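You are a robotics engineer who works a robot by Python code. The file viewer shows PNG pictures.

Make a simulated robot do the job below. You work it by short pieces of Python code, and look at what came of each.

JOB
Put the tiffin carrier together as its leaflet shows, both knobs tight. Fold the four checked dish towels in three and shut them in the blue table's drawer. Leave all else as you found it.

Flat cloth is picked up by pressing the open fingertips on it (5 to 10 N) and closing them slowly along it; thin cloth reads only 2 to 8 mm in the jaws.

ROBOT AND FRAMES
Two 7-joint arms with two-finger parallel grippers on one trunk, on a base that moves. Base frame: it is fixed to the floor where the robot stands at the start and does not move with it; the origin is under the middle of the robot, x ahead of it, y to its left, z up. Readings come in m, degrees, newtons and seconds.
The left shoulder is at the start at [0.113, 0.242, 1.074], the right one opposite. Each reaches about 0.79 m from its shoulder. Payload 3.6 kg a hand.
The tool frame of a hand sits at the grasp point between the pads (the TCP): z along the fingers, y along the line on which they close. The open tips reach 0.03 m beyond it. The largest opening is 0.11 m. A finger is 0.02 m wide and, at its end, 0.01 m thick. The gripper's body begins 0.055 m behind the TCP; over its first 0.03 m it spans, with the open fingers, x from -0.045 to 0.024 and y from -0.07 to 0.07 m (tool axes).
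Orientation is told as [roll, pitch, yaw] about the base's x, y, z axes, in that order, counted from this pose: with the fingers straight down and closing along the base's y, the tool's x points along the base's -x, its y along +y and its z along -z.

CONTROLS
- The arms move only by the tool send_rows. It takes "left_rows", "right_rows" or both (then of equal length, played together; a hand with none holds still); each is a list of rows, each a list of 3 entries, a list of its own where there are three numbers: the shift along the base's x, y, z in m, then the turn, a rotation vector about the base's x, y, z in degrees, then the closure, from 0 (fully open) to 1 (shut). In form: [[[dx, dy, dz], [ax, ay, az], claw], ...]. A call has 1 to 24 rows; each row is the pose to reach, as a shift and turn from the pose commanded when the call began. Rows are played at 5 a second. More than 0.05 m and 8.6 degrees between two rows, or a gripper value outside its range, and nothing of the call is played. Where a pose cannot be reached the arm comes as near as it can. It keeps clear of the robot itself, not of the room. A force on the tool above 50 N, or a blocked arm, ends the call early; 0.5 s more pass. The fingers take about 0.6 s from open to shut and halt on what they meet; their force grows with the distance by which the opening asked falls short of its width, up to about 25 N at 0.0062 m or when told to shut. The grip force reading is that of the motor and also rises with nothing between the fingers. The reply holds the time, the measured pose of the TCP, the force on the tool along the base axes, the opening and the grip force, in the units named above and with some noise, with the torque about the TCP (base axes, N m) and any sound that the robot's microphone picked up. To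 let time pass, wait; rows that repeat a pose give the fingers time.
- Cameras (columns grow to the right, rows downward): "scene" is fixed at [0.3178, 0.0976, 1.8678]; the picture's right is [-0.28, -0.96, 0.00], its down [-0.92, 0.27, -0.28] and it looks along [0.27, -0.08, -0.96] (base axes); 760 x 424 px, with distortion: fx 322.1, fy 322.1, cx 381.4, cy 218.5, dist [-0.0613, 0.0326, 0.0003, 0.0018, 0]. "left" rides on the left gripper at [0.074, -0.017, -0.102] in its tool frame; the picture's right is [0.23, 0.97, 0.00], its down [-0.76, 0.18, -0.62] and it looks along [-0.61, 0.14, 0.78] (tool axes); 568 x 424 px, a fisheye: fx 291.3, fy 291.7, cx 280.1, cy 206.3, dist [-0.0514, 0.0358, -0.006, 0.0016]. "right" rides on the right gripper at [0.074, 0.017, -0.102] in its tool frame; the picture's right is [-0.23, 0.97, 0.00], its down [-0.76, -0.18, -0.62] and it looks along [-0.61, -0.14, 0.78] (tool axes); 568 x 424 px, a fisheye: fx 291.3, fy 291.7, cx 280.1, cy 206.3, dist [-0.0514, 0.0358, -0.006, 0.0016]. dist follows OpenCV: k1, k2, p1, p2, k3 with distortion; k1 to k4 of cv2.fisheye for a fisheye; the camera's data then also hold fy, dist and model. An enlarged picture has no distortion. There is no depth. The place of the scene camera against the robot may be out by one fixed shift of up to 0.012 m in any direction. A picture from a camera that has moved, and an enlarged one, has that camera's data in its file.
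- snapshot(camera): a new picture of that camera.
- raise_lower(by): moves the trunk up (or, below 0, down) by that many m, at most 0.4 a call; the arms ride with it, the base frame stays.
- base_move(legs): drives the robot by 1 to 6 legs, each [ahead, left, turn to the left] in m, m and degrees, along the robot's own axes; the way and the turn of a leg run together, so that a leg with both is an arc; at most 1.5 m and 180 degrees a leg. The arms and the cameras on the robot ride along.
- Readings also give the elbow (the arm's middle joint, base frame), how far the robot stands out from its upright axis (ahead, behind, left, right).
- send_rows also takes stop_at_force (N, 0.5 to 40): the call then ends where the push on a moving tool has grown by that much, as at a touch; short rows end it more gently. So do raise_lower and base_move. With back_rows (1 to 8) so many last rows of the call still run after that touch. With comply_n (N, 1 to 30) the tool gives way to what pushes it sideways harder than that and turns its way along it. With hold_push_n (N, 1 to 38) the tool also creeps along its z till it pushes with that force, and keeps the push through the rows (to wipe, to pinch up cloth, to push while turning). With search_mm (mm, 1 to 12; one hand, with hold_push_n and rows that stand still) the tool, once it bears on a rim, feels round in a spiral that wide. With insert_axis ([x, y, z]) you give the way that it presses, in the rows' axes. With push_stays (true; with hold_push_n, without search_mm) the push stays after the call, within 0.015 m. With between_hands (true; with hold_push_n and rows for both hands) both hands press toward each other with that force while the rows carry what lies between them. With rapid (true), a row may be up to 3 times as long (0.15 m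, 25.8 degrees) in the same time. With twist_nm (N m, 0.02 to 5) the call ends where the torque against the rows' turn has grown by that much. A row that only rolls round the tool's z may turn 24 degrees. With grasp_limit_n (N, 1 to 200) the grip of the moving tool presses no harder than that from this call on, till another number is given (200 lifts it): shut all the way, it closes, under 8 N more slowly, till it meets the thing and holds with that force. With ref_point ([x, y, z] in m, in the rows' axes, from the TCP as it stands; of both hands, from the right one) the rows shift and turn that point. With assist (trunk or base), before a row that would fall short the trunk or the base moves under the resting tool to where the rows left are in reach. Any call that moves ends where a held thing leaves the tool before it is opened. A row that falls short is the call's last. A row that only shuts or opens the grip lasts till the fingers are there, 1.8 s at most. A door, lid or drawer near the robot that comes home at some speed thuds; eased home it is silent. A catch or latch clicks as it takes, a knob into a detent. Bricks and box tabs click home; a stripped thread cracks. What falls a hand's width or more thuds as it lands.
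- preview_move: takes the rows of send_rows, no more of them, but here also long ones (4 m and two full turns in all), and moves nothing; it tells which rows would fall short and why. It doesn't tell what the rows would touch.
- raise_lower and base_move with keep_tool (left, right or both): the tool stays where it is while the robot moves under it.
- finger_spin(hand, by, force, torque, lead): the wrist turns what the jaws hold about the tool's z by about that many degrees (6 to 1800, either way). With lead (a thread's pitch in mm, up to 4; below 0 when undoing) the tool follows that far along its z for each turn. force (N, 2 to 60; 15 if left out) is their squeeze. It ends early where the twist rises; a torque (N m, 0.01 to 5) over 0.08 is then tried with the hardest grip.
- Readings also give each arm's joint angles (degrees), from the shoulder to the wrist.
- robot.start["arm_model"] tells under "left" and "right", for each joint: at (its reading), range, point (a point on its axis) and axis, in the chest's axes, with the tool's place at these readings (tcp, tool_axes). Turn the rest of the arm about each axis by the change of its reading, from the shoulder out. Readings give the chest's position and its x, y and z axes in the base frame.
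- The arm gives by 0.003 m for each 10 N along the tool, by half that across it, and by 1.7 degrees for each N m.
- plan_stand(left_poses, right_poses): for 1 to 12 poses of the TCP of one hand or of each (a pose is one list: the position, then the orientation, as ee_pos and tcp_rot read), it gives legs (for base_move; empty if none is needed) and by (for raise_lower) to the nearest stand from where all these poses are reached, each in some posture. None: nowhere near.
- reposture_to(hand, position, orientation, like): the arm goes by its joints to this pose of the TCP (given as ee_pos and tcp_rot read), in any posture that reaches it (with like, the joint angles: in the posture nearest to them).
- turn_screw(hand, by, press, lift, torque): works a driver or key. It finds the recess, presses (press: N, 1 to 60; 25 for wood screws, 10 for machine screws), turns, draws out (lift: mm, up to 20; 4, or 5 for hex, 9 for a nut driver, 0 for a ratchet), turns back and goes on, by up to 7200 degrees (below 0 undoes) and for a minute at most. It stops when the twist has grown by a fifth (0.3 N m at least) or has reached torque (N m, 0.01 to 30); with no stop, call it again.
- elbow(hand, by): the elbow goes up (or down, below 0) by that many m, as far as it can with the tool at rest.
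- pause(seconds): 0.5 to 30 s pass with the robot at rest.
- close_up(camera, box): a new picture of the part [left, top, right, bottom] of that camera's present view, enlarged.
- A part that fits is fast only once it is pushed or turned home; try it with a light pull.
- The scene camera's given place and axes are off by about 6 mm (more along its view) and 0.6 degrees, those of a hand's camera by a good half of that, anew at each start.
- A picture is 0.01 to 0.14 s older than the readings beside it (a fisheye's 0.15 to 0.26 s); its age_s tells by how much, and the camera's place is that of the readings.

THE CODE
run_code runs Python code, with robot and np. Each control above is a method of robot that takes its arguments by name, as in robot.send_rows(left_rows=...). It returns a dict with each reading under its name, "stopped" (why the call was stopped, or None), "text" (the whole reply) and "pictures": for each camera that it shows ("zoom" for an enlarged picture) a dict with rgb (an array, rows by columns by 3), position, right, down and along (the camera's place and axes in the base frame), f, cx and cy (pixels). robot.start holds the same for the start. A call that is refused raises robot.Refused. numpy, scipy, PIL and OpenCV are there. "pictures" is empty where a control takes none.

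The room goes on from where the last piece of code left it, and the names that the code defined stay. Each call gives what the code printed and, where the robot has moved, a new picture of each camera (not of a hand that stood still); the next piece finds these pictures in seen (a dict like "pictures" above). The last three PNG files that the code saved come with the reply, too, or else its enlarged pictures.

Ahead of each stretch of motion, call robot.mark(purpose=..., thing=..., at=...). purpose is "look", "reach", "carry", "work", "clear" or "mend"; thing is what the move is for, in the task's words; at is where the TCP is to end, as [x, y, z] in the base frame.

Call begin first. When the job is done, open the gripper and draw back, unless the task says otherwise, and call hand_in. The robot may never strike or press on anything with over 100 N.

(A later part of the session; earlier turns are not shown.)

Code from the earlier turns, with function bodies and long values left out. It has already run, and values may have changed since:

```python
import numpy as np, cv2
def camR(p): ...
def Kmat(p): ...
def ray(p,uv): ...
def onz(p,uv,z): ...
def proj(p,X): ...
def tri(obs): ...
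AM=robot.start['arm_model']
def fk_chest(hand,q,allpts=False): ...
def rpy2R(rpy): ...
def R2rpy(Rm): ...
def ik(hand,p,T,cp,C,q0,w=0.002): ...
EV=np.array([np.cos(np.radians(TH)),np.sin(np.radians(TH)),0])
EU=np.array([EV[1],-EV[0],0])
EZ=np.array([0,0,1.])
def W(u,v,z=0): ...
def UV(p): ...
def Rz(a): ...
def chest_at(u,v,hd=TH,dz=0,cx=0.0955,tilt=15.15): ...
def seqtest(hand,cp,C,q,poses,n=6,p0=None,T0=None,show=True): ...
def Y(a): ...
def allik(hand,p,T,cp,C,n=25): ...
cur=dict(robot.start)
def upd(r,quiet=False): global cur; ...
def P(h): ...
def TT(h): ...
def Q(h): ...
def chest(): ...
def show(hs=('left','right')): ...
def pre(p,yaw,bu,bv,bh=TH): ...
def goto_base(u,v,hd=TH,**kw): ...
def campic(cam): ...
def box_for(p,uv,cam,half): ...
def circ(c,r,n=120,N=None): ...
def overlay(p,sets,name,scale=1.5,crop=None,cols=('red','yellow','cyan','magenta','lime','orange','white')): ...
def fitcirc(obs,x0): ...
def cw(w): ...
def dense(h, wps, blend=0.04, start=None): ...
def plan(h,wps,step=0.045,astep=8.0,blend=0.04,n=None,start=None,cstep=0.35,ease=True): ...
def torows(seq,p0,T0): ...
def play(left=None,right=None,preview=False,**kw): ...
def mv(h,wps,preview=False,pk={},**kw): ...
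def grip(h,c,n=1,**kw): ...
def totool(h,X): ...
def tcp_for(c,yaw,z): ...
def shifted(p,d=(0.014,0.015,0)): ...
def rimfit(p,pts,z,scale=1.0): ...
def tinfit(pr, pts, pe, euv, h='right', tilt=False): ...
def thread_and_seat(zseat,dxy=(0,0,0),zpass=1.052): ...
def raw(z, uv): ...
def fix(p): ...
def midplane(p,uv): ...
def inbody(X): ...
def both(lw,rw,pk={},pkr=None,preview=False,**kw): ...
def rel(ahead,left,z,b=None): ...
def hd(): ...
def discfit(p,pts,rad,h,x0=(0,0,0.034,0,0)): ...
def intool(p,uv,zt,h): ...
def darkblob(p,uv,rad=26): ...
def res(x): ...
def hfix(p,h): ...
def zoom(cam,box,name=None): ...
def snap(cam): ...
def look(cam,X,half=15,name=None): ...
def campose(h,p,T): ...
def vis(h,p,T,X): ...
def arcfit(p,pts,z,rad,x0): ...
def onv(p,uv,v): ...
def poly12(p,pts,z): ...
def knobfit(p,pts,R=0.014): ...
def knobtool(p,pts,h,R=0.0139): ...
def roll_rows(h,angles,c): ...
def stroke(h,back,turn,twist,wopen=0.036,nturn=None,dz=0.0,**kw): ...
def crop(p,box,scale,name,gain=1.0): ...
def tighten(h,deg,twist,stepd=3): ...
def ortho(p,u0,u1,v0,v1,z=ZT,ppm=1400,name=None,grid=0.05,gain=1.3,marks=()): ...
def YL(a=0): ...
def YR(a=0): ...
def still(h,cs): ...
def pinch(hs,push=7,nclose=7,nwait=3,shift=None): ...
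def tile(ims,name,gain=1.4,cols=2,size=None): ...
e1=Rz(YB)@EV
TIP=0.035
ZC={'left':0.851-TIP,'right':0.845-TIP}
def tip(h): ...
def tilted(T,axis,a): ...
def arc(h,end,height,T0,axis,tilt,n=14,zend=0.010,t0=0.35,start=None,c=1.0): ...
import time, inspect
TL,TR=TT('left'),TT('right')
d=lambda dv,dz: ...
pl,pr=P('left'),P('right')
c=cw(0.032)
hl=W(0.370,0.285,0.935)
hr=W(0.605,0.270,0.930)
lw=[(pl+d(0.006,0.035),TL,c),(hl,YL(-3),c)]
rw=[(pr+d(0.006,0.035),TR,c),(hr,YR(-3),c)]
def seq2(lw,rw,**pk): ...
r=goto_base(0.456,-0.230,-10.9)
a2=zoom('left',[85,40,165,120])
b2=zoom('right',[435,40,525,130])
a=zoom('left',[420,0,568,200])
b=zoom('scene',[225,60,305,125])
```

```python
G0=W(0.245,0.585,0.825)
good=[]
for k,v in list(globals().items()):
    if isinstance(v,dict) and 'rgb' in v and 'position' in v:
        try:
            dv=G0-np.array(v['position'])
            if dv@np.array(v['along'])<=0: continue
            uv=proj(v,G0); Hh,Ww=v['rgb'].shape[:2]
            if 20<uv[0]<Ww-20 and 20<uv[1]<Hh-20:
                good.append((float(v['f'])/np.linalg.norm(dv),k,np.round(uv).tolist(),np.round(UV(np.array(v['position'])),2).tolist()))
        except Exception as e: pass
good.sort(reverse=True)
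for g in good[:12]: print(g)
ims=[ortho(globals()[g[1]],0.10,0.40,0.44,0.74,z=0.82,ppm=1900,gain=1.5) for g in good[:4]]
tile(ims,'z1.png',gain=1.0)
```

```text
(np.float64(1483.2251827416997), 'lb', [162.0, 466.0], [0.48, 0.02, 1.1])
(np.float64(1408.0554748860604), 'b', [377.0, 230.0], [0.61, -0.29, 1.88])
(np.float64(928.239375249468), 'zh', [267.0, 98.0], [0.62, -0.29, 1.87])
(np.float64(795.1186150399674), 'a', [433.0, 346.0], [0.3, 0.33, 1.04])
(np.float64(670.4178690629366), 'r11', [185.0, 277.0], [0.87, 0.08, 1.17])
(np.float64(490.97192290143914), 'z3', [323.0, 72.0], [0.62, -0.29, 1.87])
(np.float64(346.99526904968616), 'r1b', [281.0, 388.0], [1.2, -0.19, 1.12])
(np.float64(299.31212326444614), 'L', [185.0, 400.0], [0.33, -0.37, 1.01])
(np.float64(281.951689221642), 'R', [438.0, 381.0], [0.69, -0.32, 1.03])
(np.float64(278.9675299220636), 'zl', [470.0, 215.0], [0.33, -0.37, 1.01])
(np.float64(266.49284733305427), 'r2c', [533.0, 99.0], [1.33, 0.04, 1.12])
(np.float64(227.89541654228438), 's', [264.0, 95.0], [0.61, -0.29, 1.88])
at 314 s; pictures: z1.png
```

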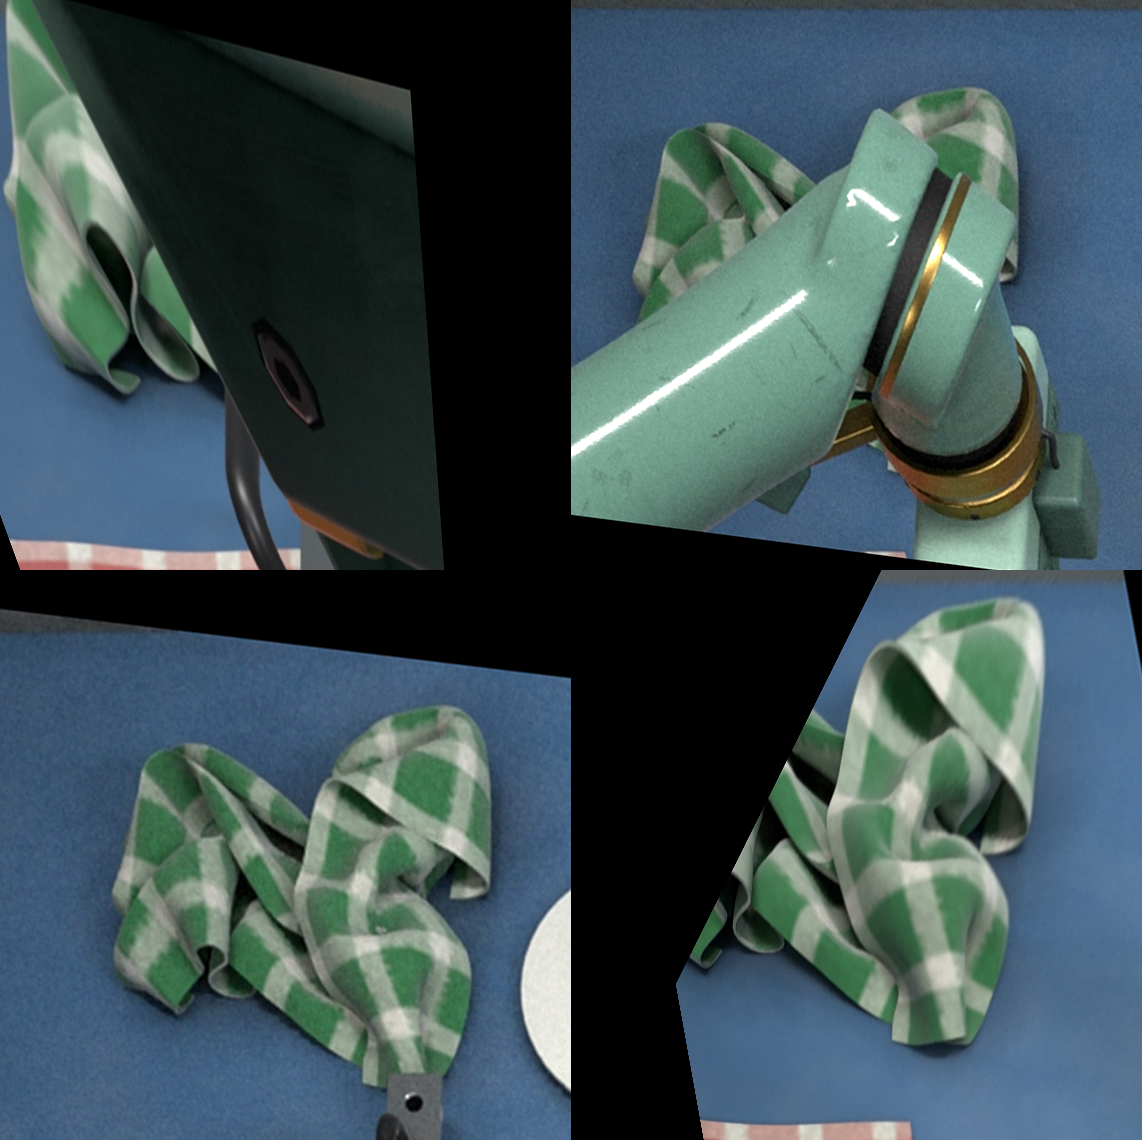

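```python
gA=look('left',W(0.28,0.505,0.825),half=42)
gB=look('left',W(0.215,0.54,0.825),half=42)
gR=look('right',W(0.26,0.53,0.825),half=40)
tile([gA,gB],'z1.png',gain=1.6); tile([gR],'z2.png',gain=1.6,cols=1)
print(cur.get('trunk travel'), [k for k in cur.keys()])
```

```text
None ['stopped', 'text', 'time_s', 'left_ee_pos', 'left_tcp_rot', 'left_contact_force', 'left_moment', 'left_gripper_width', 'left_grasp_force', 'left_joint angles', 'left_elbow', 'right_ee_pos', 'right_tcp_rot', 'right_contact_force', 'right_moment', 'right_gripper_width', 'right_grasp_force', 'right_joint angles', 'right_elbow', 'trunk travel left (down, up)', 'robot x, y, heading', 'stands out', 'chest position', 'chest axes', 'pictures', 'arm_model', "right joints allow a turn about the tool's z of", 'left_mean force', 'right_mean force', 'stopped in row 7 (right hand)', 'stopped in row 6 (right hand)', "left joints allow a turn about the tool's z of", 'stopped in row 14 (left hand)', 'stopped in row 5 (left hand)', 'the right tool went since the first touch', 'fingers rolled', 'strokes', 'stopped in row 3 (right hand)', 'stopped in row 7 (left hand)', 'stopped in row 3 (left hand)', 'stopped in row 4 (left hand)']
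at 314 s; pictures: z1.png, z2.png
```

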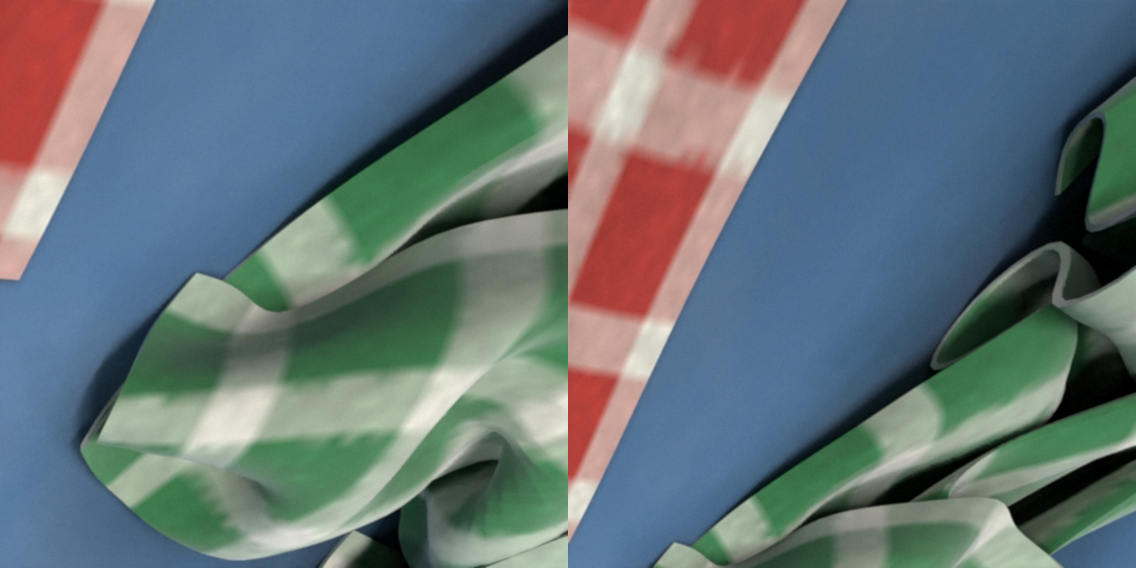

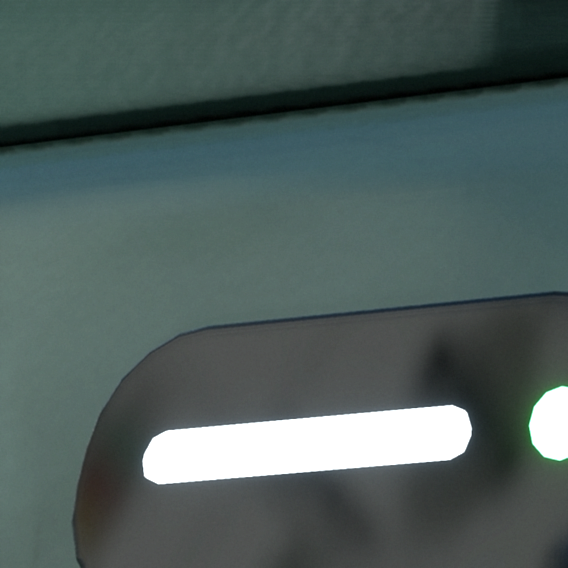

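```python
sA=look('scene',W(0.275,0.495,0.825),half=10,name='z1.png')
for z in (0.812,0.82,0.83,0.84):
    X=onz(gA,np.array([197.,273]),z); X2=onz(gA,np.array([98.,440]),z)
    print(z,np.round(UV(X),4),np.round(proj(sA,X)),np.round(UV(X2),4), np.round(UV(onz(gA,np.array([228.,277]),z)),4))
print(cur['trunk travel left (down, up)'],cur['stands out'])
cp,C=chest()
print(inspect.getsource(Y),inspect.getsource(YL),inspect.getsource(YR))
```

```text
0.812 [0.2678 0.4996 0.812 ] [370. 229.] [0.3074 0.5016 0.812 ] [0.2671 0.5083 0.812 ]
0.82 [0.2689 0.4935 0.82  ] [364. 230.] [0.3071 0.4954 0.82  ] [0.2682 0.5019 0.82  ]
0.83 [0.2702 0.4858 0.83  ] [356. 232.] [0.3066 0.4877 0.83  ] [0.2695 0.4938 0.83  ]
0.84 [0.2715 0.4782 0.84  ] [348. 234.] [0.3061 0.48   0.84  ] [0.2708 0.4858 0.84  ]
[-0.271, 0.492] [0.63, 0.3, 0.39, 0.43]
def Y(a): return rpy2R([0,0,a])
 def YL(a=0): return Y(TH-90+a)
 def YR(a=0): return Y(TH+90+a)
at 314 s; pictures: z1.png
```

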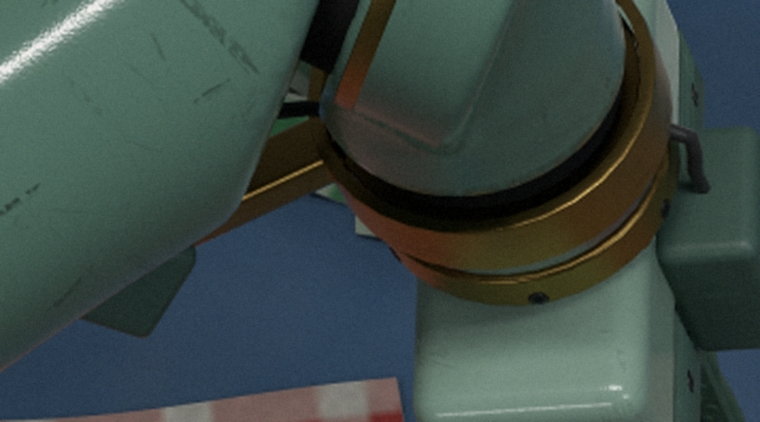

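```python
X0,e=tri([(gA,np.array([20.,279])),(sA,np.array([398.,378]))]); print('red corner',np.round(UV(X0),4),e)
X1,e=tri([(gA,np.array([197.,273])),(sA,np.array([356.,234]))]); print('A',np.round(UV(X1),4),e)
TG=tilted(YL(0),EU,35); print('z axis in uv',TG[:,2]@EU,TG[:,2]@EV,TG[2,2])
if TG[:,2]@EV<0: TG=tilted(YL(0),EU,-35); print('flipped')
ZL=ZC['left']-TIP if ZC['left']>0.83 else ZC['left']; print(ZC,ZL)
tipg=W(0.281,0.497,ZL+0.019)
pre=tipg-TG[:,2]*(TIP+0.05)
robot.mark(purpose='reach',thing='green checked towel',at=list(tipg-TG[:,2]*TIP))
sq=plan('left',[(pre,TG,cw(0.035))]); sq+= [sq[-1]]
r=play(left=sq,preview=True)
if 'every row' in r['text']:
    r=play(left=sq); show(['left'])
    g1=look('left',W(0.28,0.49,0.83),half=90,name='z1.png')
```

```text
red corner [0.278  0.4468 0.8243] [0.0007867192302771855, 0.0007867192302770822]
A [0.2704 0.4848 0.831 ] [0.00024373736573906574, 0.00024373736573954876]
z axis in uv -1.2566849811856884e-17 0.573576436351046 -0.8191520442889919
{'left': 0.816, 'right': 0.8099999999999999} 0.816
PREVIEW every row is in reach
  >> left joints allow a turn about the tool's z of: [330.0, -50.0]
left p [1.1051 0.3152 0.9044] uv [0.2814 0.4481 0.9044] rot [35.1, 0.0, -99.5] F [0.5, 0.0, 0.0] M [-0.01, 0.05, 0.0] w 0.0355 g 0.2 q [  85.   33.  -83.   82. -154.   78.  126.] el [0.08 0.13 1.08]
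t 315.5 base [0.4101, 0.2512, -10.9] [ 0.458  -0.2271] chest [0.4739, 0.2433, 1.1566] tilt 10.2
at 316 s; pictures: scene, left, z1.png
```

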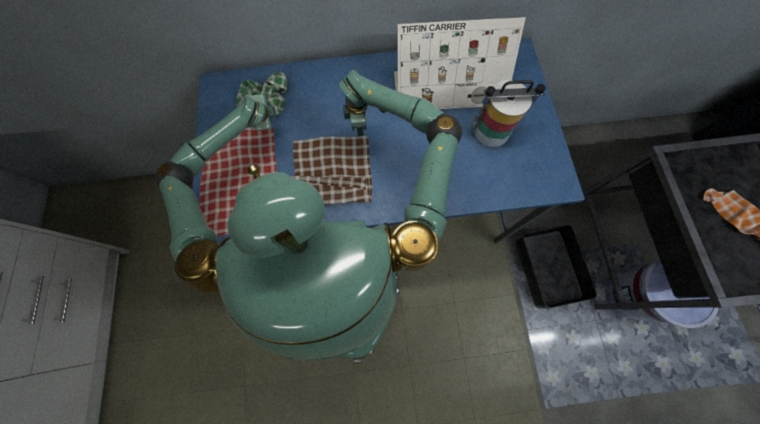

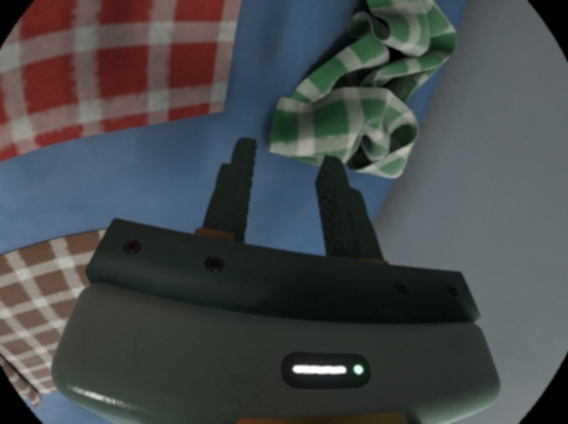

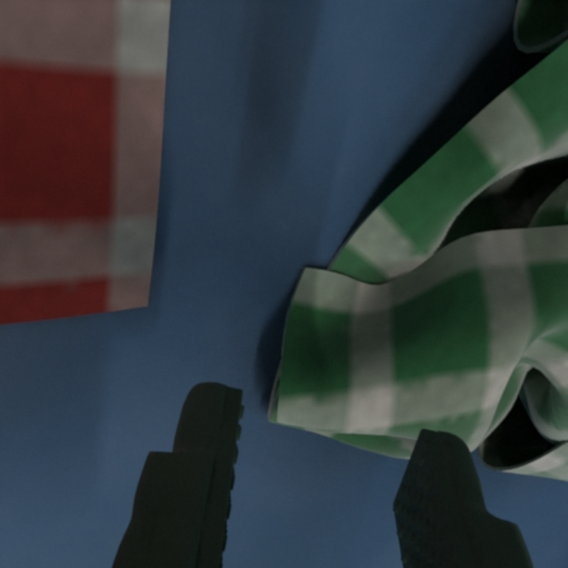

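```python
for nm,pa,pb in [('red',(20,279),(148,306)),('A',(197,273),(305,267)),('fold',(98,440),(276,423)),('under',(228,277),(329,268))]:
    X,e=tri([(gA,np.array(pa,float)),(g1,np.array(pb,float))]); print(nm,np.round(UV(X),4),np.round(e,4))
for z in (0.816,0.825,0.835): print(z,np.round(UV(onz(g1,np.array([148.,306]),z)),4),np.round(UV(onz(g1,np.array([305.,267]),z)),4),np.round(UV(onz(g1,np.array([276.,423]),z)),4))
```

```text
red [0.2779 0.4534 0.8192] [0.0026 0.0026]
A [0.2685 0.4965 0.8199] [0.0024 0.0024]
fold [0.3064 0.4889 0.8321] [0.0023 0.0023]
under [0.268  0.5032 0.8218] [0.0021 0.0021]
0.816 [0.2801 0.4581 0.816 ] [0.2704 0.5027 0.816 ] [0.3183 0.5052 0.816 ]
0.825 [0.276  0.4533 0.825 ] [0.2669 0.4954 0.825 ] [0.3121 0.4977 0.825 ]
0.835 [0.2715 0.4479 0.835 ] [0.263  0.4873 0.835 ] [0.3052 0.4895 0.835 ]
at 316 s; pictures: none, as the robot has not moved
```

```python
def tcp_from_tip(t,T): return np.array(t)-T[:,2]*TIP
s35=np.sin(np.radians(35))
def hgt(w): return ZL+0.0012+(w/2+0.010)*s35
sq=plan('left',[(tcp_from_tip(W(0.284,0.503,hgt(0.035)),TG),TG,cw(0.035))],step=0.025)
for w,v in [(0.024,0.504),(0.013,0.506),(0.0,0.507),(0.0,0.507)]:
    sq.append((tcp_from_tip(W(0.284,v,hgt(w+0.004)),TG),TG,cw(w)))
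r=play(left=sq); show(['left'])
g2=look('left',tip('left'),half=80,name='z1.png')
```

```text
>> left joints allow a turn about the tool's z of: [320.0, -60.0]
left p [1.1437 0.3058 0.8549] uv [0.2844 0.4877 0.8549] rot [35.1, 0.0, -99.5] F [0.1, 0.2, 3.5] M [0.03, -0.05, 0.03] w 0.0024 g 24.8 q [  80.   24.  -81.   64. -152.   67.  122.] el [0.12 0.14 1.06]
t 317.5 base [0.4101, 0.2512, -10.9] [ 0.458  -0.2271] chest [0.4738, 0.2433, 1.1567] tilt 10.1
at 318 s; pictures: scene, left, z1.png
```

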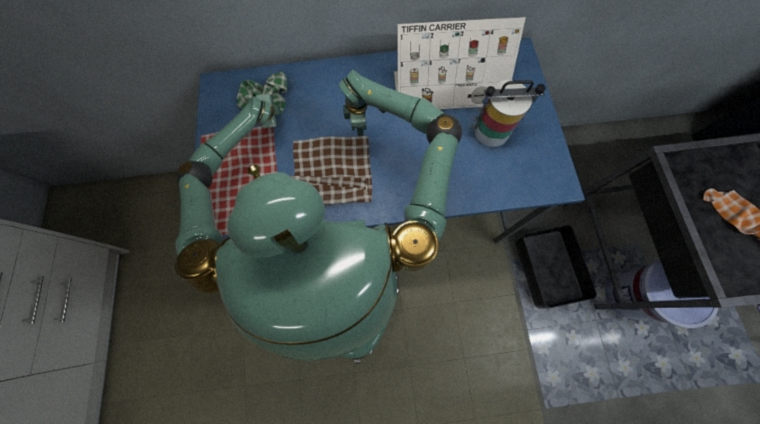

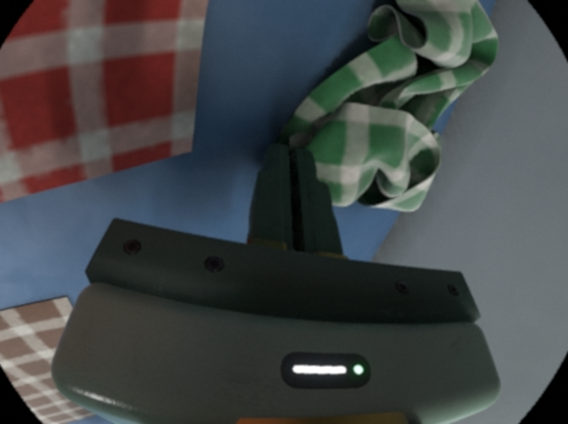

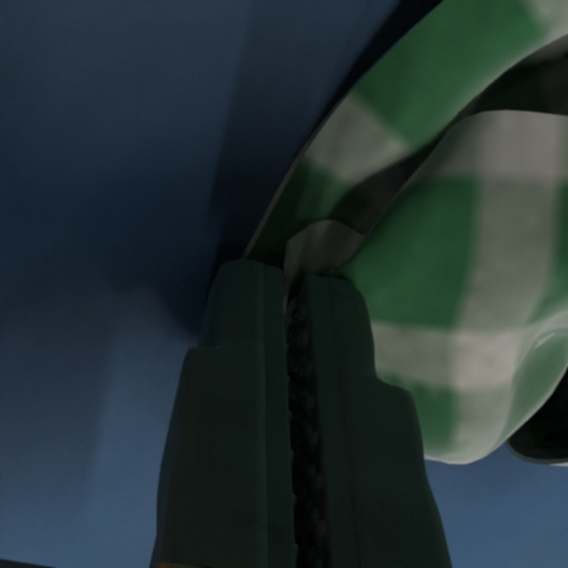

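```python
TG2=tilted(YL(0),EU,60)
wps=[(tcp_from_tip(W(0.30,0.53,0.98),TG),TG,1.0),(tcp_from_tip(W(0.40,0.53,1.36),TG2),TG2,1.0)]
sq=plan('left',wps,step=0.04); sq+=[sq[-1]]*2
r=play(left=sq,preview=True)
cp,C=chest(); seqtest('left',cp,C,Q('left'),[(str(i),w[0],w[1]) for i,w in enumerate(wps)]);
if 'every row' in r['text']:
    robot.mark(purpose='carry',thing='green checked towel',at=list(wps[-1][0]))
    r=play(left=sq); show(['left'])
    look('scene',W(0.40,0.53,1.12),half=50,name='z1.png')
```

```text
PREVIEW every row is in reach
0        [  97.   21.  -80.   61. -144.   82.  110.] e 0.0000 0.0 worst 0.0000 elbow [0.13 0.16 1.14]
1        [ 131.   -7.  -74.   21. -144.   84.   96.] e 0.0000 0.0 worst 0.0000 elbow [0.29 0.12 1.32]
  >> left joints allow a turn about the tool's z of: [270.0, -80.0]
left p [1.1358 0.1902 1.3755] uv [0.3997 0.4988 1.3755] rot [59.8, -0.1, -99.2] F [0.7, -0.2, -0.1] M [0.01, 0.1, 0.02] w 0.0024 g 25.1 q [ 131.   -5.  -79.   26. -141.   84.   99.] el [0.28 0.12 1.32]
t 321.3 base [0.4101, 0.2512, -10.9] [ 0.458  -0.2271] chest [0.4731, 0.243, 1.1591] tilt 10.0
at 321 s; pictures: scene, left, z1.png
```

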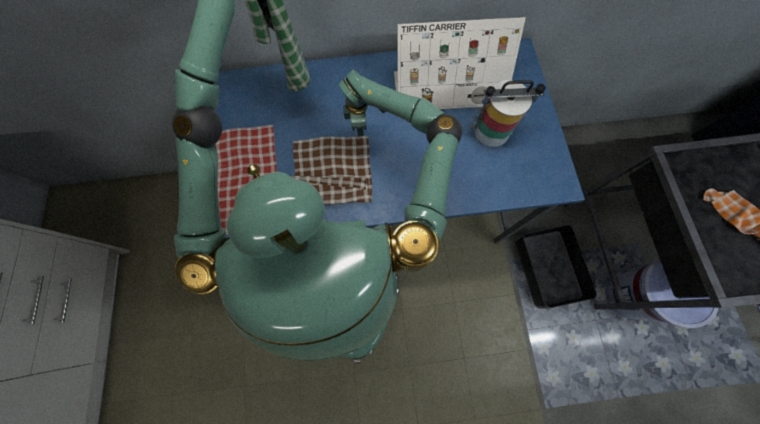

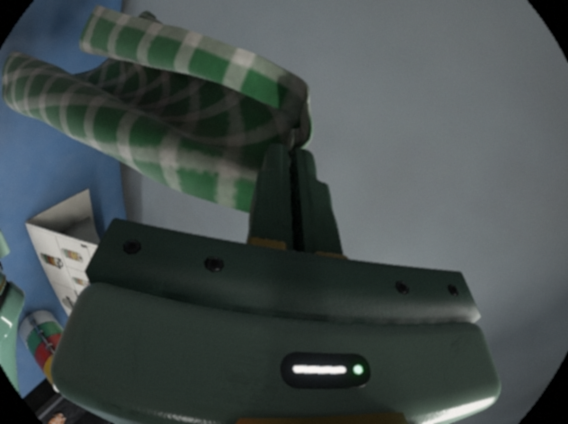

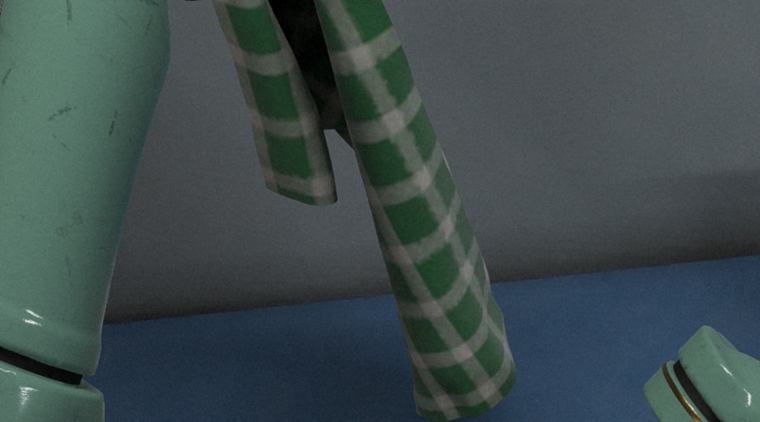

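```python
h1=zoom('left',[0,0,200,200]); h2=zoom('left',[200,40,360,220])
hs=zoom('scene',[235,0,335,100],name='z2.png')
tile([h1,h2],'z1.png',gain=1.6)
tile([hs],'z2.png',gain=1.8,cols=1)
```

```text
at 325 s; pictures: z1.png, z2.png
```

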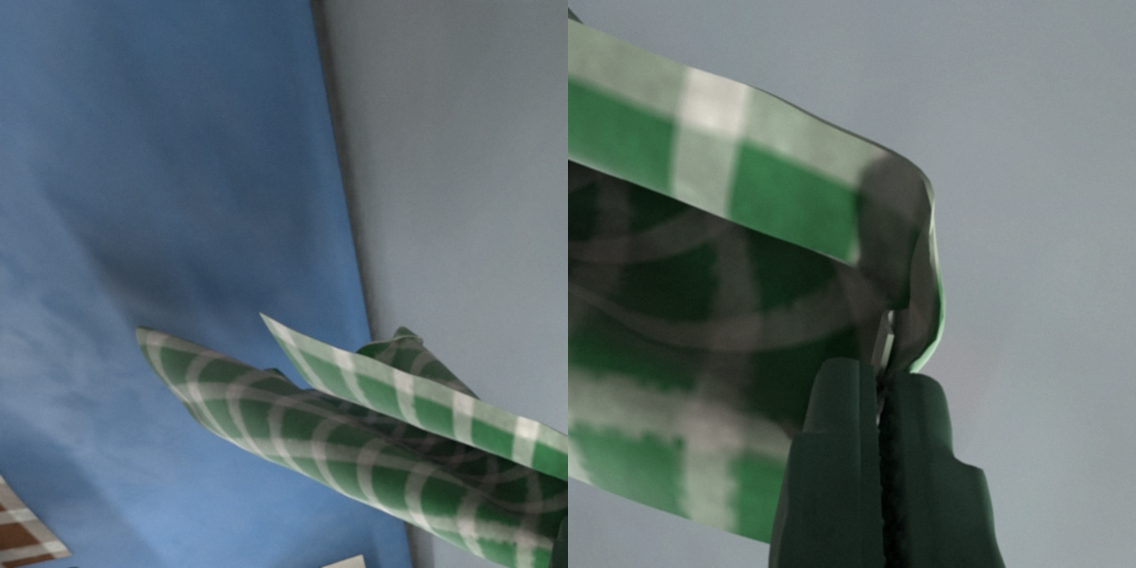

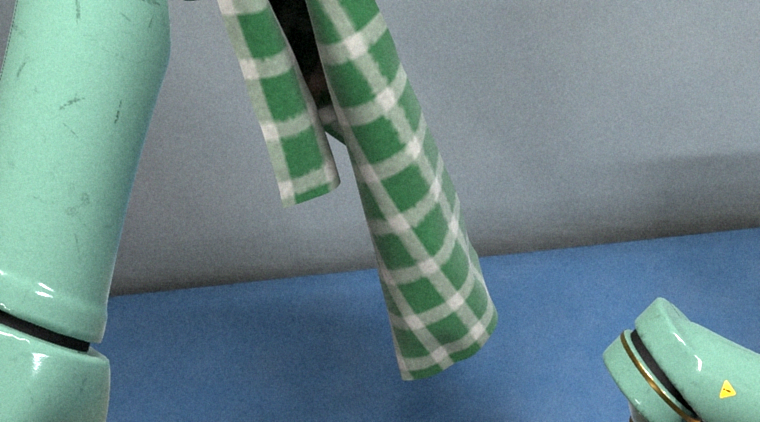

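```python
h1=zoom('left',[0,0,200,200]); hs=zoom('scene',[235,0,335,100])
tile([h1],'z1.png',gain=1.6,cols=1); tile([hs],'z2.png',gain=1.8,cols=1)
for nm,pa,pb in [('B',(261,313),(283,207)),('D',(137,328),(402,378))]:
    X,e=tri([(h1,np.array(pa,float)),(hs,np.array(pb,float))]); print(nm,np.round(UV(X),4),np.round(e,4),np.linalg.norm(X-tip('left')))
print(UV(tip('left')))
```

```text
B [0.3468 0.4972 1.1333] [0.0028 0.0028] 0.23293312086805562
D [0.3852 0.4746 0.9717] [0.0028 0.0028] 0.3902712609651203
[0.3996 0.529  1.3579]
at 328 s; pictures: z1.png, z2.png
```

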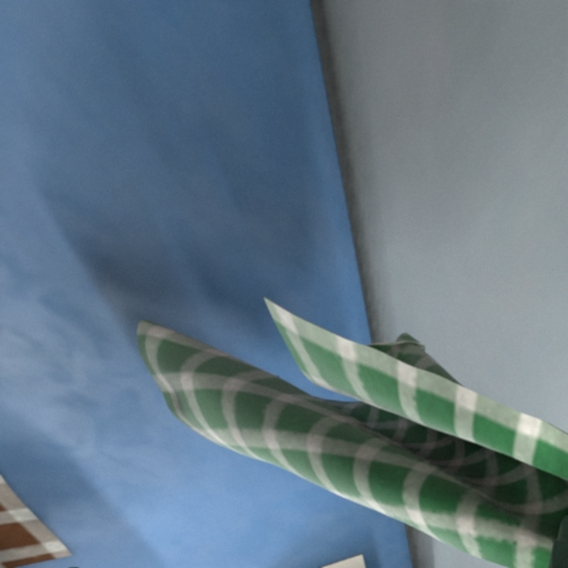

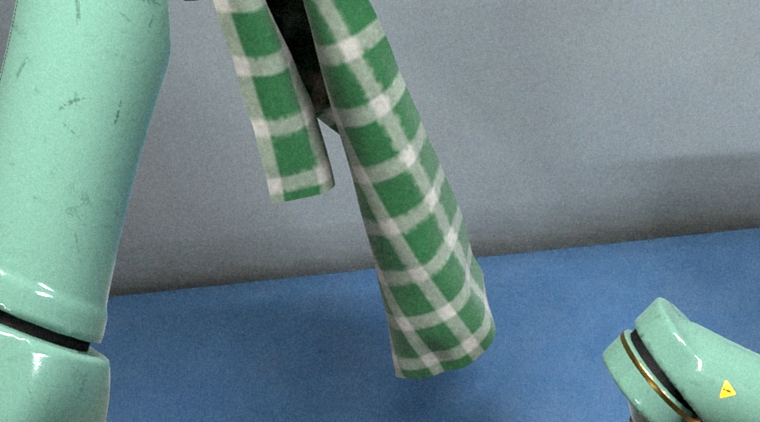

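```python
print(AM['left']['range']); print(AM['right']['range'])
cp,C=chest()
def rollz(T,a): return T@Rz(a)
ps=[]
for i,(f,a) in enumerate([(0.33,60),(0.66,120),(1,180)]):
    T=rollz(tilted(YL(0),EU,60-15*f),a); t=W(0.40+0.04*f,0.529-0.21*f,1.358-0.013*f)
    ps.append((str(a),tcp_from_tip(t,T),T)); print(np.round([T[:,0]@EU,T[:,0]@EV,T[2,0]],2))
seqtest('left',cp,C,Q('left'),ps)
for tl in (60,75,90):
  for yw in (0,-25):
    T=tilted(tilted(YR(0),EV,tl),EZ,yw)
    print(tl,yw,'z',np.round([T[:,2]@EU,T[:,2]@EV,T[2,2]],2),end=' ')
    seqtest('right',cp,C,Q('right'),[('B',tcp_from_tip(W(0.48,0.34,1.125),T),T)],n=10)
```

```text
[[-66.0, 170.0], [-23.0, 147.0], [-147.0, 147.0], [2.0, 144.0], [-164.0, 164.0], [-164.0, 164.0], [-172.0, 172.0]]
[[-66.0, 170.0], [-23.0, 147.0], [-147.0, 147.0], [2.0, 144.0], [-164.0, 164.0], [-164.0, 164.0], [-172.0, 172.0]]
[-0.5   0.5   0.71]
[0.5  0.56 0.66]
[ 1. -0. -0.]
60       [ 138.    6.  -89.   53. -133.   95.   50.] e 0.0000 0.0 worst 0.0000 elbow [0.22 0.11 1.35]
120      [ 146.    9.  -96.   66. -122.  100.   -3.] e 0.0000 0.0 worst 0.0000 elbow [0.2  0.08 1.38]
180      [ 155.   10.  -99.   75. -112.  104.  -58.] e 0.0000 0.0 worst 0.0000 elbow [0.19 0.04 1.41]
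60 0 z [-0.87 -0.   -0.5 ] B        [ 90.  29. -57.  80. -88.  84. 112.] e 0.0000 0.0 worst 0.0000 elbow [0.84 0.13 1.12]
60 -25 z [-0.78  0.37 -0.5 ] B        [  86.   36.  -55.  103. -111.   68.  157.] e 0.0000 0.0 worst 0.0000 elbow [0.87 0.11 1.11]
75 0 z [-0.97  0.   -0.26] B        [ 79.  30. -49.  82. -79.  76. 107.] e 0.0000 0.0 worst 0.0000 elbow [0.84 0.12 1.07]
75 -25 z [-0.88  0.41 -0.26] B        [  73.   38.  -49.  108. -107.   51.  157.] e 0.0000 0.0 worst 0.0000 elbow [0.88 0.08 1.05]
90 0 z [-1. -0. -0.] B        [ 68.  28. -42.  82. -69.  70.  98.] e 0.0000 0.0 worst 0.0000 elbow [0.83 0.1  1.03]
90 -25 z [-0.91  0.42 -0.  ] B        [ 60.  36. -43. 109. -97.  35. 147.] e 0.0000 0.0 worst 0.0000 elbow [0.87 0.06 1.  ]
at 328 s; pictures: none, as the robot has not moved
```

```python
lw=[(p,T,1.0) for _,p,T in ps]
TB=tilted(YR(0),EV,80)
rw=[(tcp_from_tip(W(0.60,0.32,1.12),TB),TB,cw(0.05))]
a,b=seq2(lw,rw,blend=0.02)
print(len(a))
r=play(left=a,right=b,preview=True)
if 'every row' in r['text']:
    robot.mark(purpose='reach',thing='green checked towel, second corner',at=list(rw[0][0]))
    r=play(left=a,right=b); show()
```

```text
24
PREVIEW left hand would fall short: row 24 (row 24: joint 5, 7 at its end (1 is at the shoulder); short by 0.002 m and 114.0 degrees; another posture of the arm reaches the last pose; with assist the robot looks for a place from which the rows are in reach)
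at 329 s; pictures: scene
```

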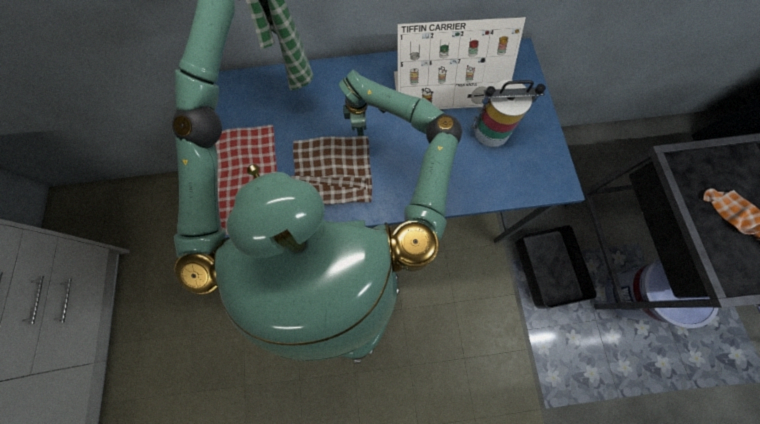

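```python
lw=[]
for f in (0.33,0.66,1):
    T=rollz(tilted(YL(0),EU,60-15*f),170*f); t=W(0.40+0.04*f,0.529-0.21*f,1.358-0.013*f)
    lw.append((tcp_from_tip(t,T),T,1.0))
a,b=seq2(lw,rw,blend=0.02)
print(len(a))
r=play(left=a,right=b,preview=True)
if 'every row' in r['text']:
    robot.mark(purpose='reach',thing='green checked towel, second corner',at=list(rw[0][0]))
    r=play(left=a,right=b); show()
```

```text
23
PREVIEW every row is in reach
  >> left joints allow a turn about the tool's z of: [120.0, -240.0]
  >> right joints allow a turn about the tool's z of: [90.0, -260.0]
left p [0.9276 0.1836 1.3694] uv [0.4402 0.2945 1.3694] rot [-44.6, 7.0, 87.8] F [0.8, 0.0, 0.0] M [-0.03, 0.11, 0.02] w 0.0024 g 24.9 q [ 155.   10.  -99.   75. -112.  104.  -48.] el [0.19 0.04 1.41]
right p [ 0.9212 -0.0124  1.126 ] uv [0.6346 0.3202 1.126 ] rot [1.3, -79.8, 79.1] F [2.4, 2.4, 0.6] M [-0.32, 0.23, 0.36] w 0.0499 g 0.0 q [ 74.  47. -48.  84. -64.  83.  92.] el [0.92 0.06 1.08]
t 334.2 base [0.4101, 0.2512, -10.9] [ 0.458  -0.2271] chest [0.4731, 0.2431, 1.1591] tilt 10.0
at 334 s; pictures: scene, right, left
```

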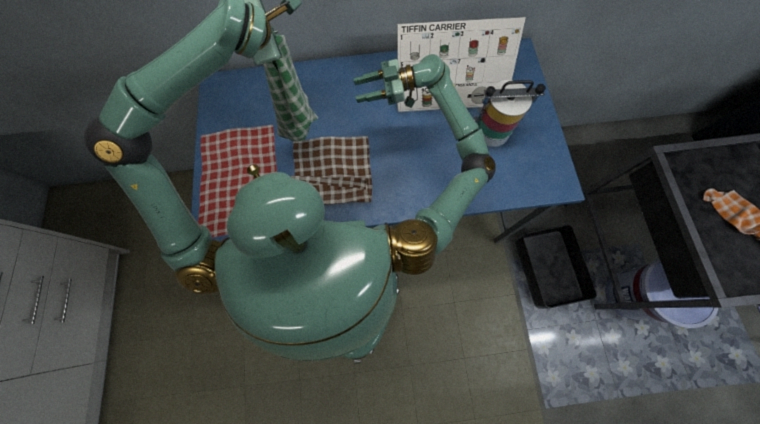

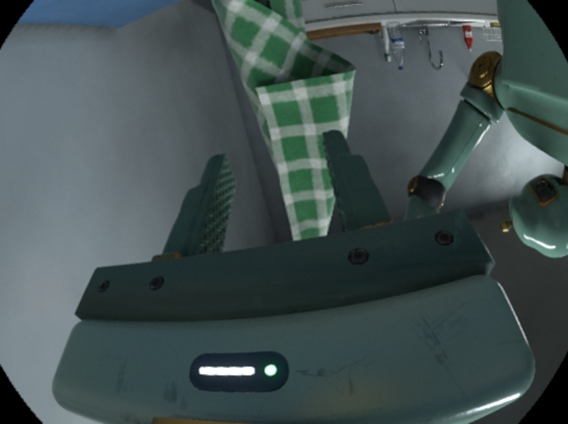

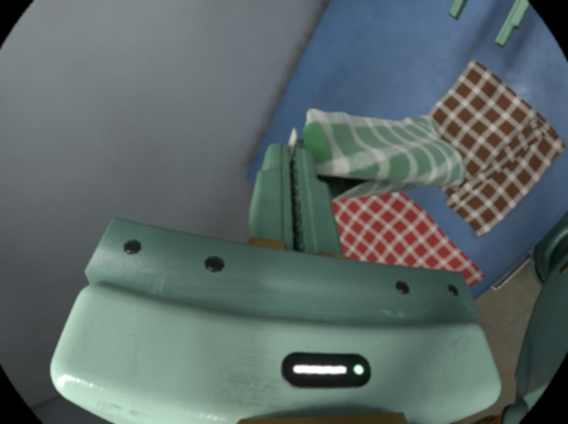

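```python
time.sleep(3.4)
k1=zoom('right',[200,0,400,200]); k2=zoom('left',[380,80,500,210]); k3=zoom('scene',[250,40,350,150])
tile([k1,k2],'z1.png',gain=1.3); tile([k3],'z2.png',gain=1.6,cols=1)
```

```text
at 337 s; pictures: z1.png, z2.png
```

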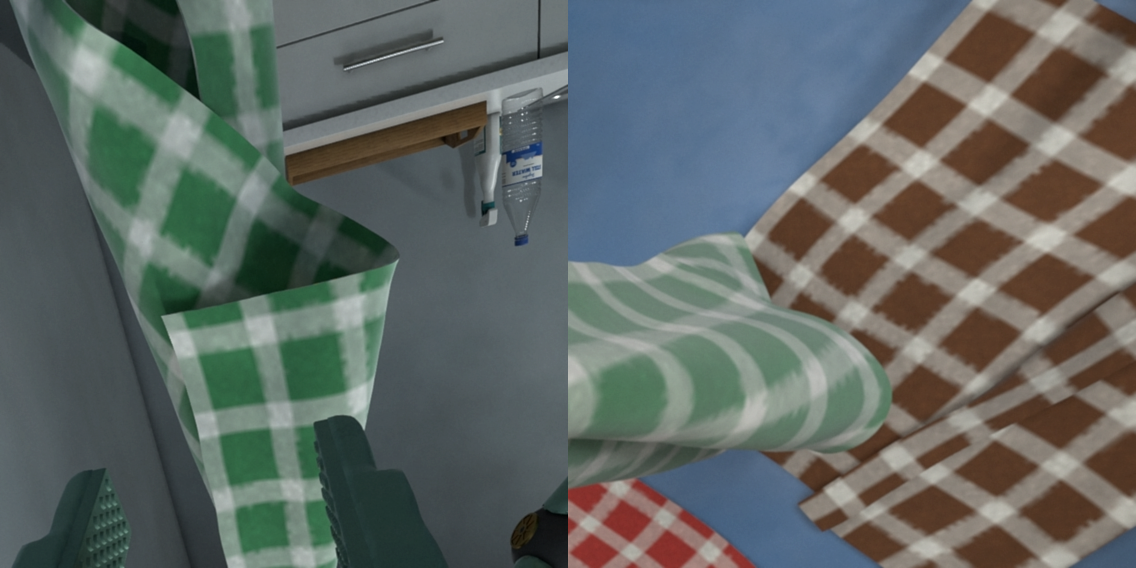

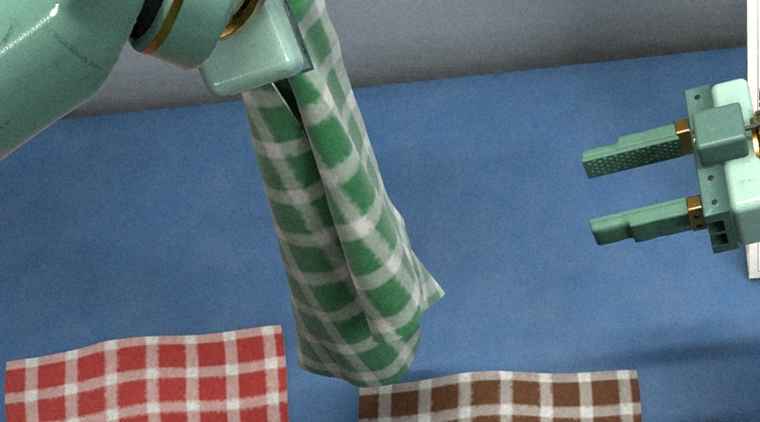

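```python
A_=lambda *x: np.array(x,float)
XB,e=tri([(k1,A_(162,316)),(k2,A_(173,234)),(k3,A_(444,294))]); print('B',np.round(UV(XB),4),np.round(e,4))
XB2,e=tri([(k1,A_(162,316)),(k3,A_(444,294))]); print('B',np.round(UV(XB2),4),np.round(e,4))
XF,e=tri([(k1,A_(399,260)),(k2,A_(322,400))]); print('fold',np.round(UV(XF),4),np.round(e,4))
XM,e=tri([(k1,A_(257,296)),(k2,A_(203,299))]); print('mid',np.round(UV(XM),4),np.round(e,4))
time.sleep(1.0)
k1=zoom('right',[200,0,400,200]); k2=zoom('left',[380,80,500,210]); k3=zoom('scene',[250,40,350,150])
tile([k1,k2],'z1.png',gain=1.3); tile([k3],'z2.png',gain=1.6,cols=1)
```

```text
B [0.4815 0.3231 1.0701] [0.0257 0.0061 0.0302]
B [0.4857 0.3193 1.0706] [0.0278 0.0278]
fold [0.4589 0.244  1.0895] [0.0013 0.0013]
mid [0.466  0.3022 1.0885] [0.0028 0.0028]
at 337 s; pictures: z1.png, z2.png
```

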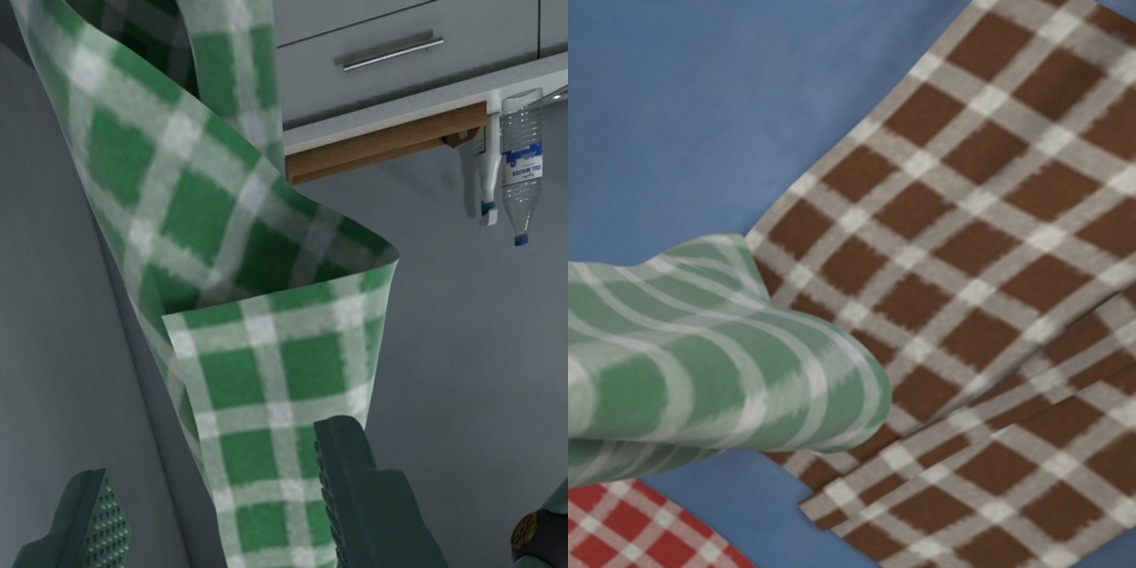

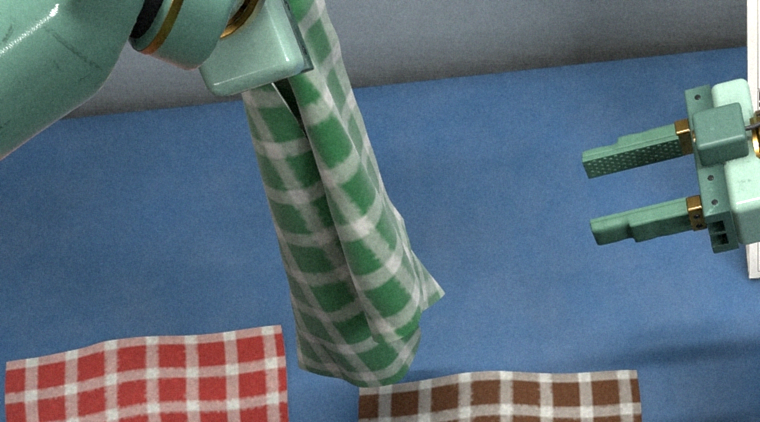

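```python
XB,e=tri([(k1,A_(162,316)),(k2,A_(173,234))]); print('B',np.round(UV(XB),4),np.round(e,4))
t0=tip('left'); T0=TT('left'); print(UV(t0))
wd=XB-XM; ang=np.degrees(np.arctan2(wd@EV,wd@EU)); wd2=XB-XF; print('edge dir',ang,np.degrees(np.arctan2(wd2@EV,wd2@EU)))
rot=-80
lw=[]
for f in (0.33,0.66,1):
    T=tilted(T0,EZ,rot*f); t=t0+(W(0.45,0.29,1.345)-t0)*f
    lw.append((tcp_from_tip(t,T),T,1.0))
cp,C=chest(); seqtest('left',cp,C,Q('left'),[(str(i),w[0],w[1]) for i,w in enumerate(lw)])
Bn=W(0.45,0.29,1.345)+Rz(rot)@(XB-t0); print('B new',UV(Bn))
rw=[(tcp_from_tip(Bn+EU*0.07+EZ*0.02,TB),TB,cw(0.035))]
a,b=seq2(lw,rw,blend=0.02,astep=6.0)
r=play(left=a,right=b,preview=True)
if 'every row' in r['text']:
    robot.mark(purpose='reach',thing='green checked towel, second corner',at=list(Bn))
    r=play(left=a,right=b); show()
```

```text
B [0.4805 0.3345 1.0847] [0.0091 0.0091]
[0.4402 0.3192 1.3447]
edge dir 65.79526425155137 76.56364996298939
0        [ 148.   21.  -90.   83. -104.   93.  -66.] e 0.0000 0.0 worst 0.0000 elbow [0.13 0.06 1.38]
1        [140.  26. -82.  79. -92.  90. -94.] e 0.0000 0.0 worst 0.0000 elbow [0.11 0.08 1.35]
2        [ 134.   23.  -78.   65.  -81.  100. -132.] e 0.0000 0.0 worst 0.0000 elbow [0.12 0.11 1.33]
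B new [0.472  0.2529 1.085 ]
PREVIEW every row is in reach
  >> left joints allow a turn about the tool's z of: [40.0, -310.0]
  >> right joints allow a turn about the tool's z of: [130.0, -280.0]
left p [0.9223 0.1998 1.3698] uv [0.4251 0.2866 1.3698] rot [-44.7, 7.3, 7.9] F [0.3, -0.3, -0.6] M [0.01, 0.07, 0.01] w 0.0022 g 25.3 q [ 134.   23.  -78.   65.  -81.  100. -132.] el [0.12 0.11 1.33]
right p [0.8646 0.0564 1.111 ] uv [0.576  0.2531 1.111 ] rot [-1.5, -80.2, 82.3] F [2.7, 2.2, 0.7] M [-0.32, 0.24, 0.41] w 0.0348 g 0.1 q [ 66.  50. -47. 106. -62.  65. 105.] el [0.93 0.03 1.05]
t 340.5 base [0.4101, 0.2512, -10.9] [ 0.458  -0.2271] chest [0.4732, 0.2433, 1.1591] tilt 10.0
at 341 s; pictures: scene, right, left
```

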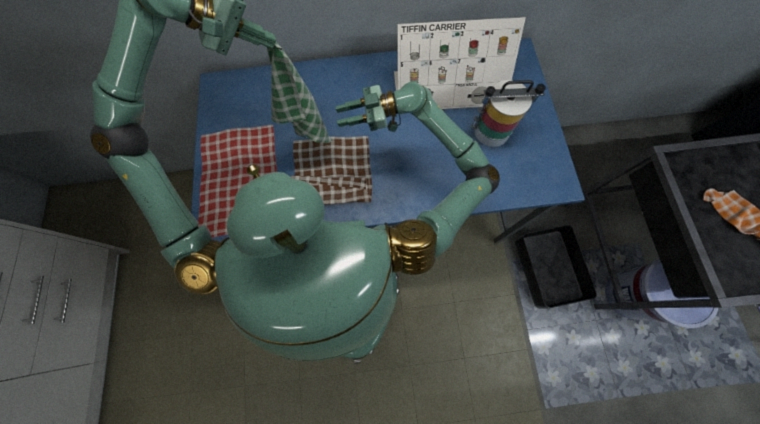

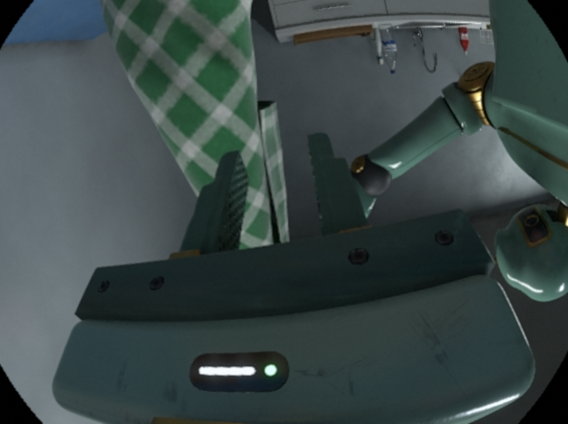

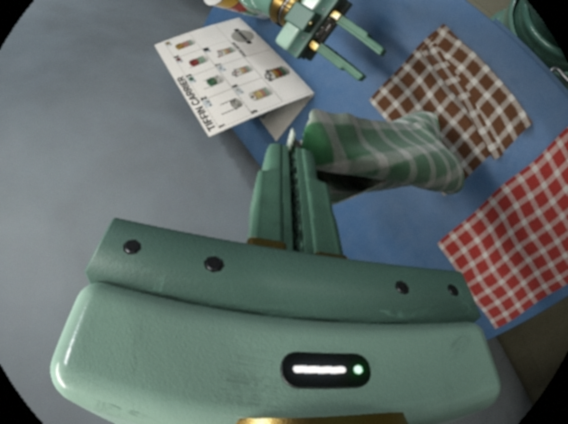

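```python
time.sleep(3.4)
k1=look('right',Bn,half=110); k2=look('left',Bn,half=65); k3=look('scene',Bn,half=35)
tile([k1,k2],'z1.png',gain=1.3); tile([k3],'z2.png',gain=1.6,cols=1)
print([np.round(proj(k,Bn)) for k in (k1,k2,k3)])
```

```text
[array([283., 334.]), array([219., 342.]), array([382., 213.])]
at 343 s; pictures: z1.png, z2.png
```

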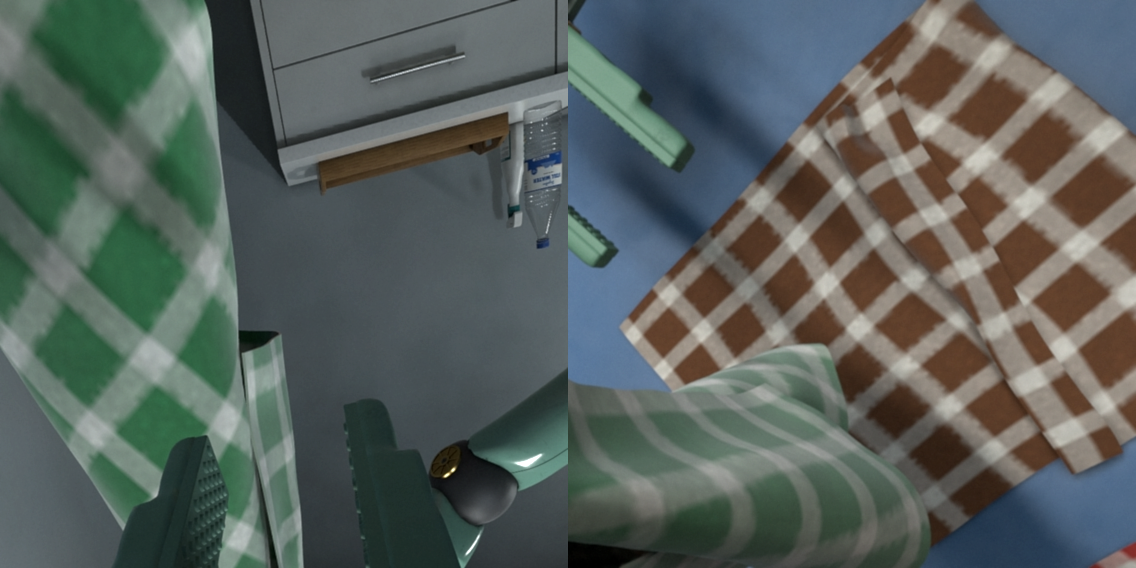

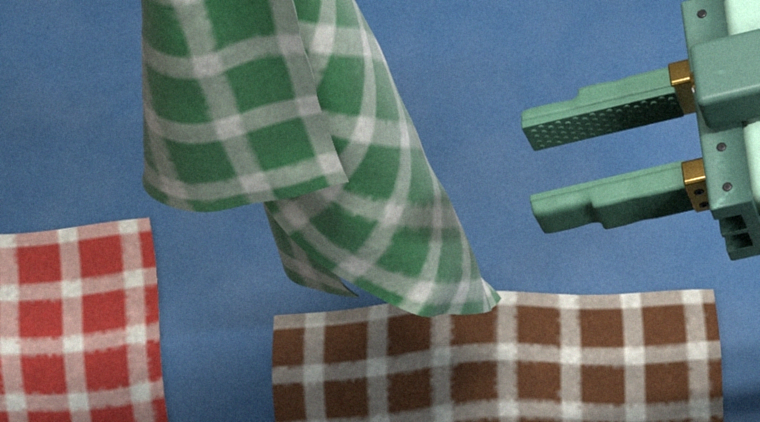

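```python
time.sleep(2)
k1=zoom('right',[215,55,325,165]); k2=zoom('left',[390,90,480,200]); k3=look('scene',Bn+EZ*0.02-EU*0.01,half=24)
tile([k1,k2],'z1.png',gain=1.4); tile([k3],'z2.png',gain=1.7,cols=1)
```

```text
at 343 s; pictures: z1.png, z2.png
```

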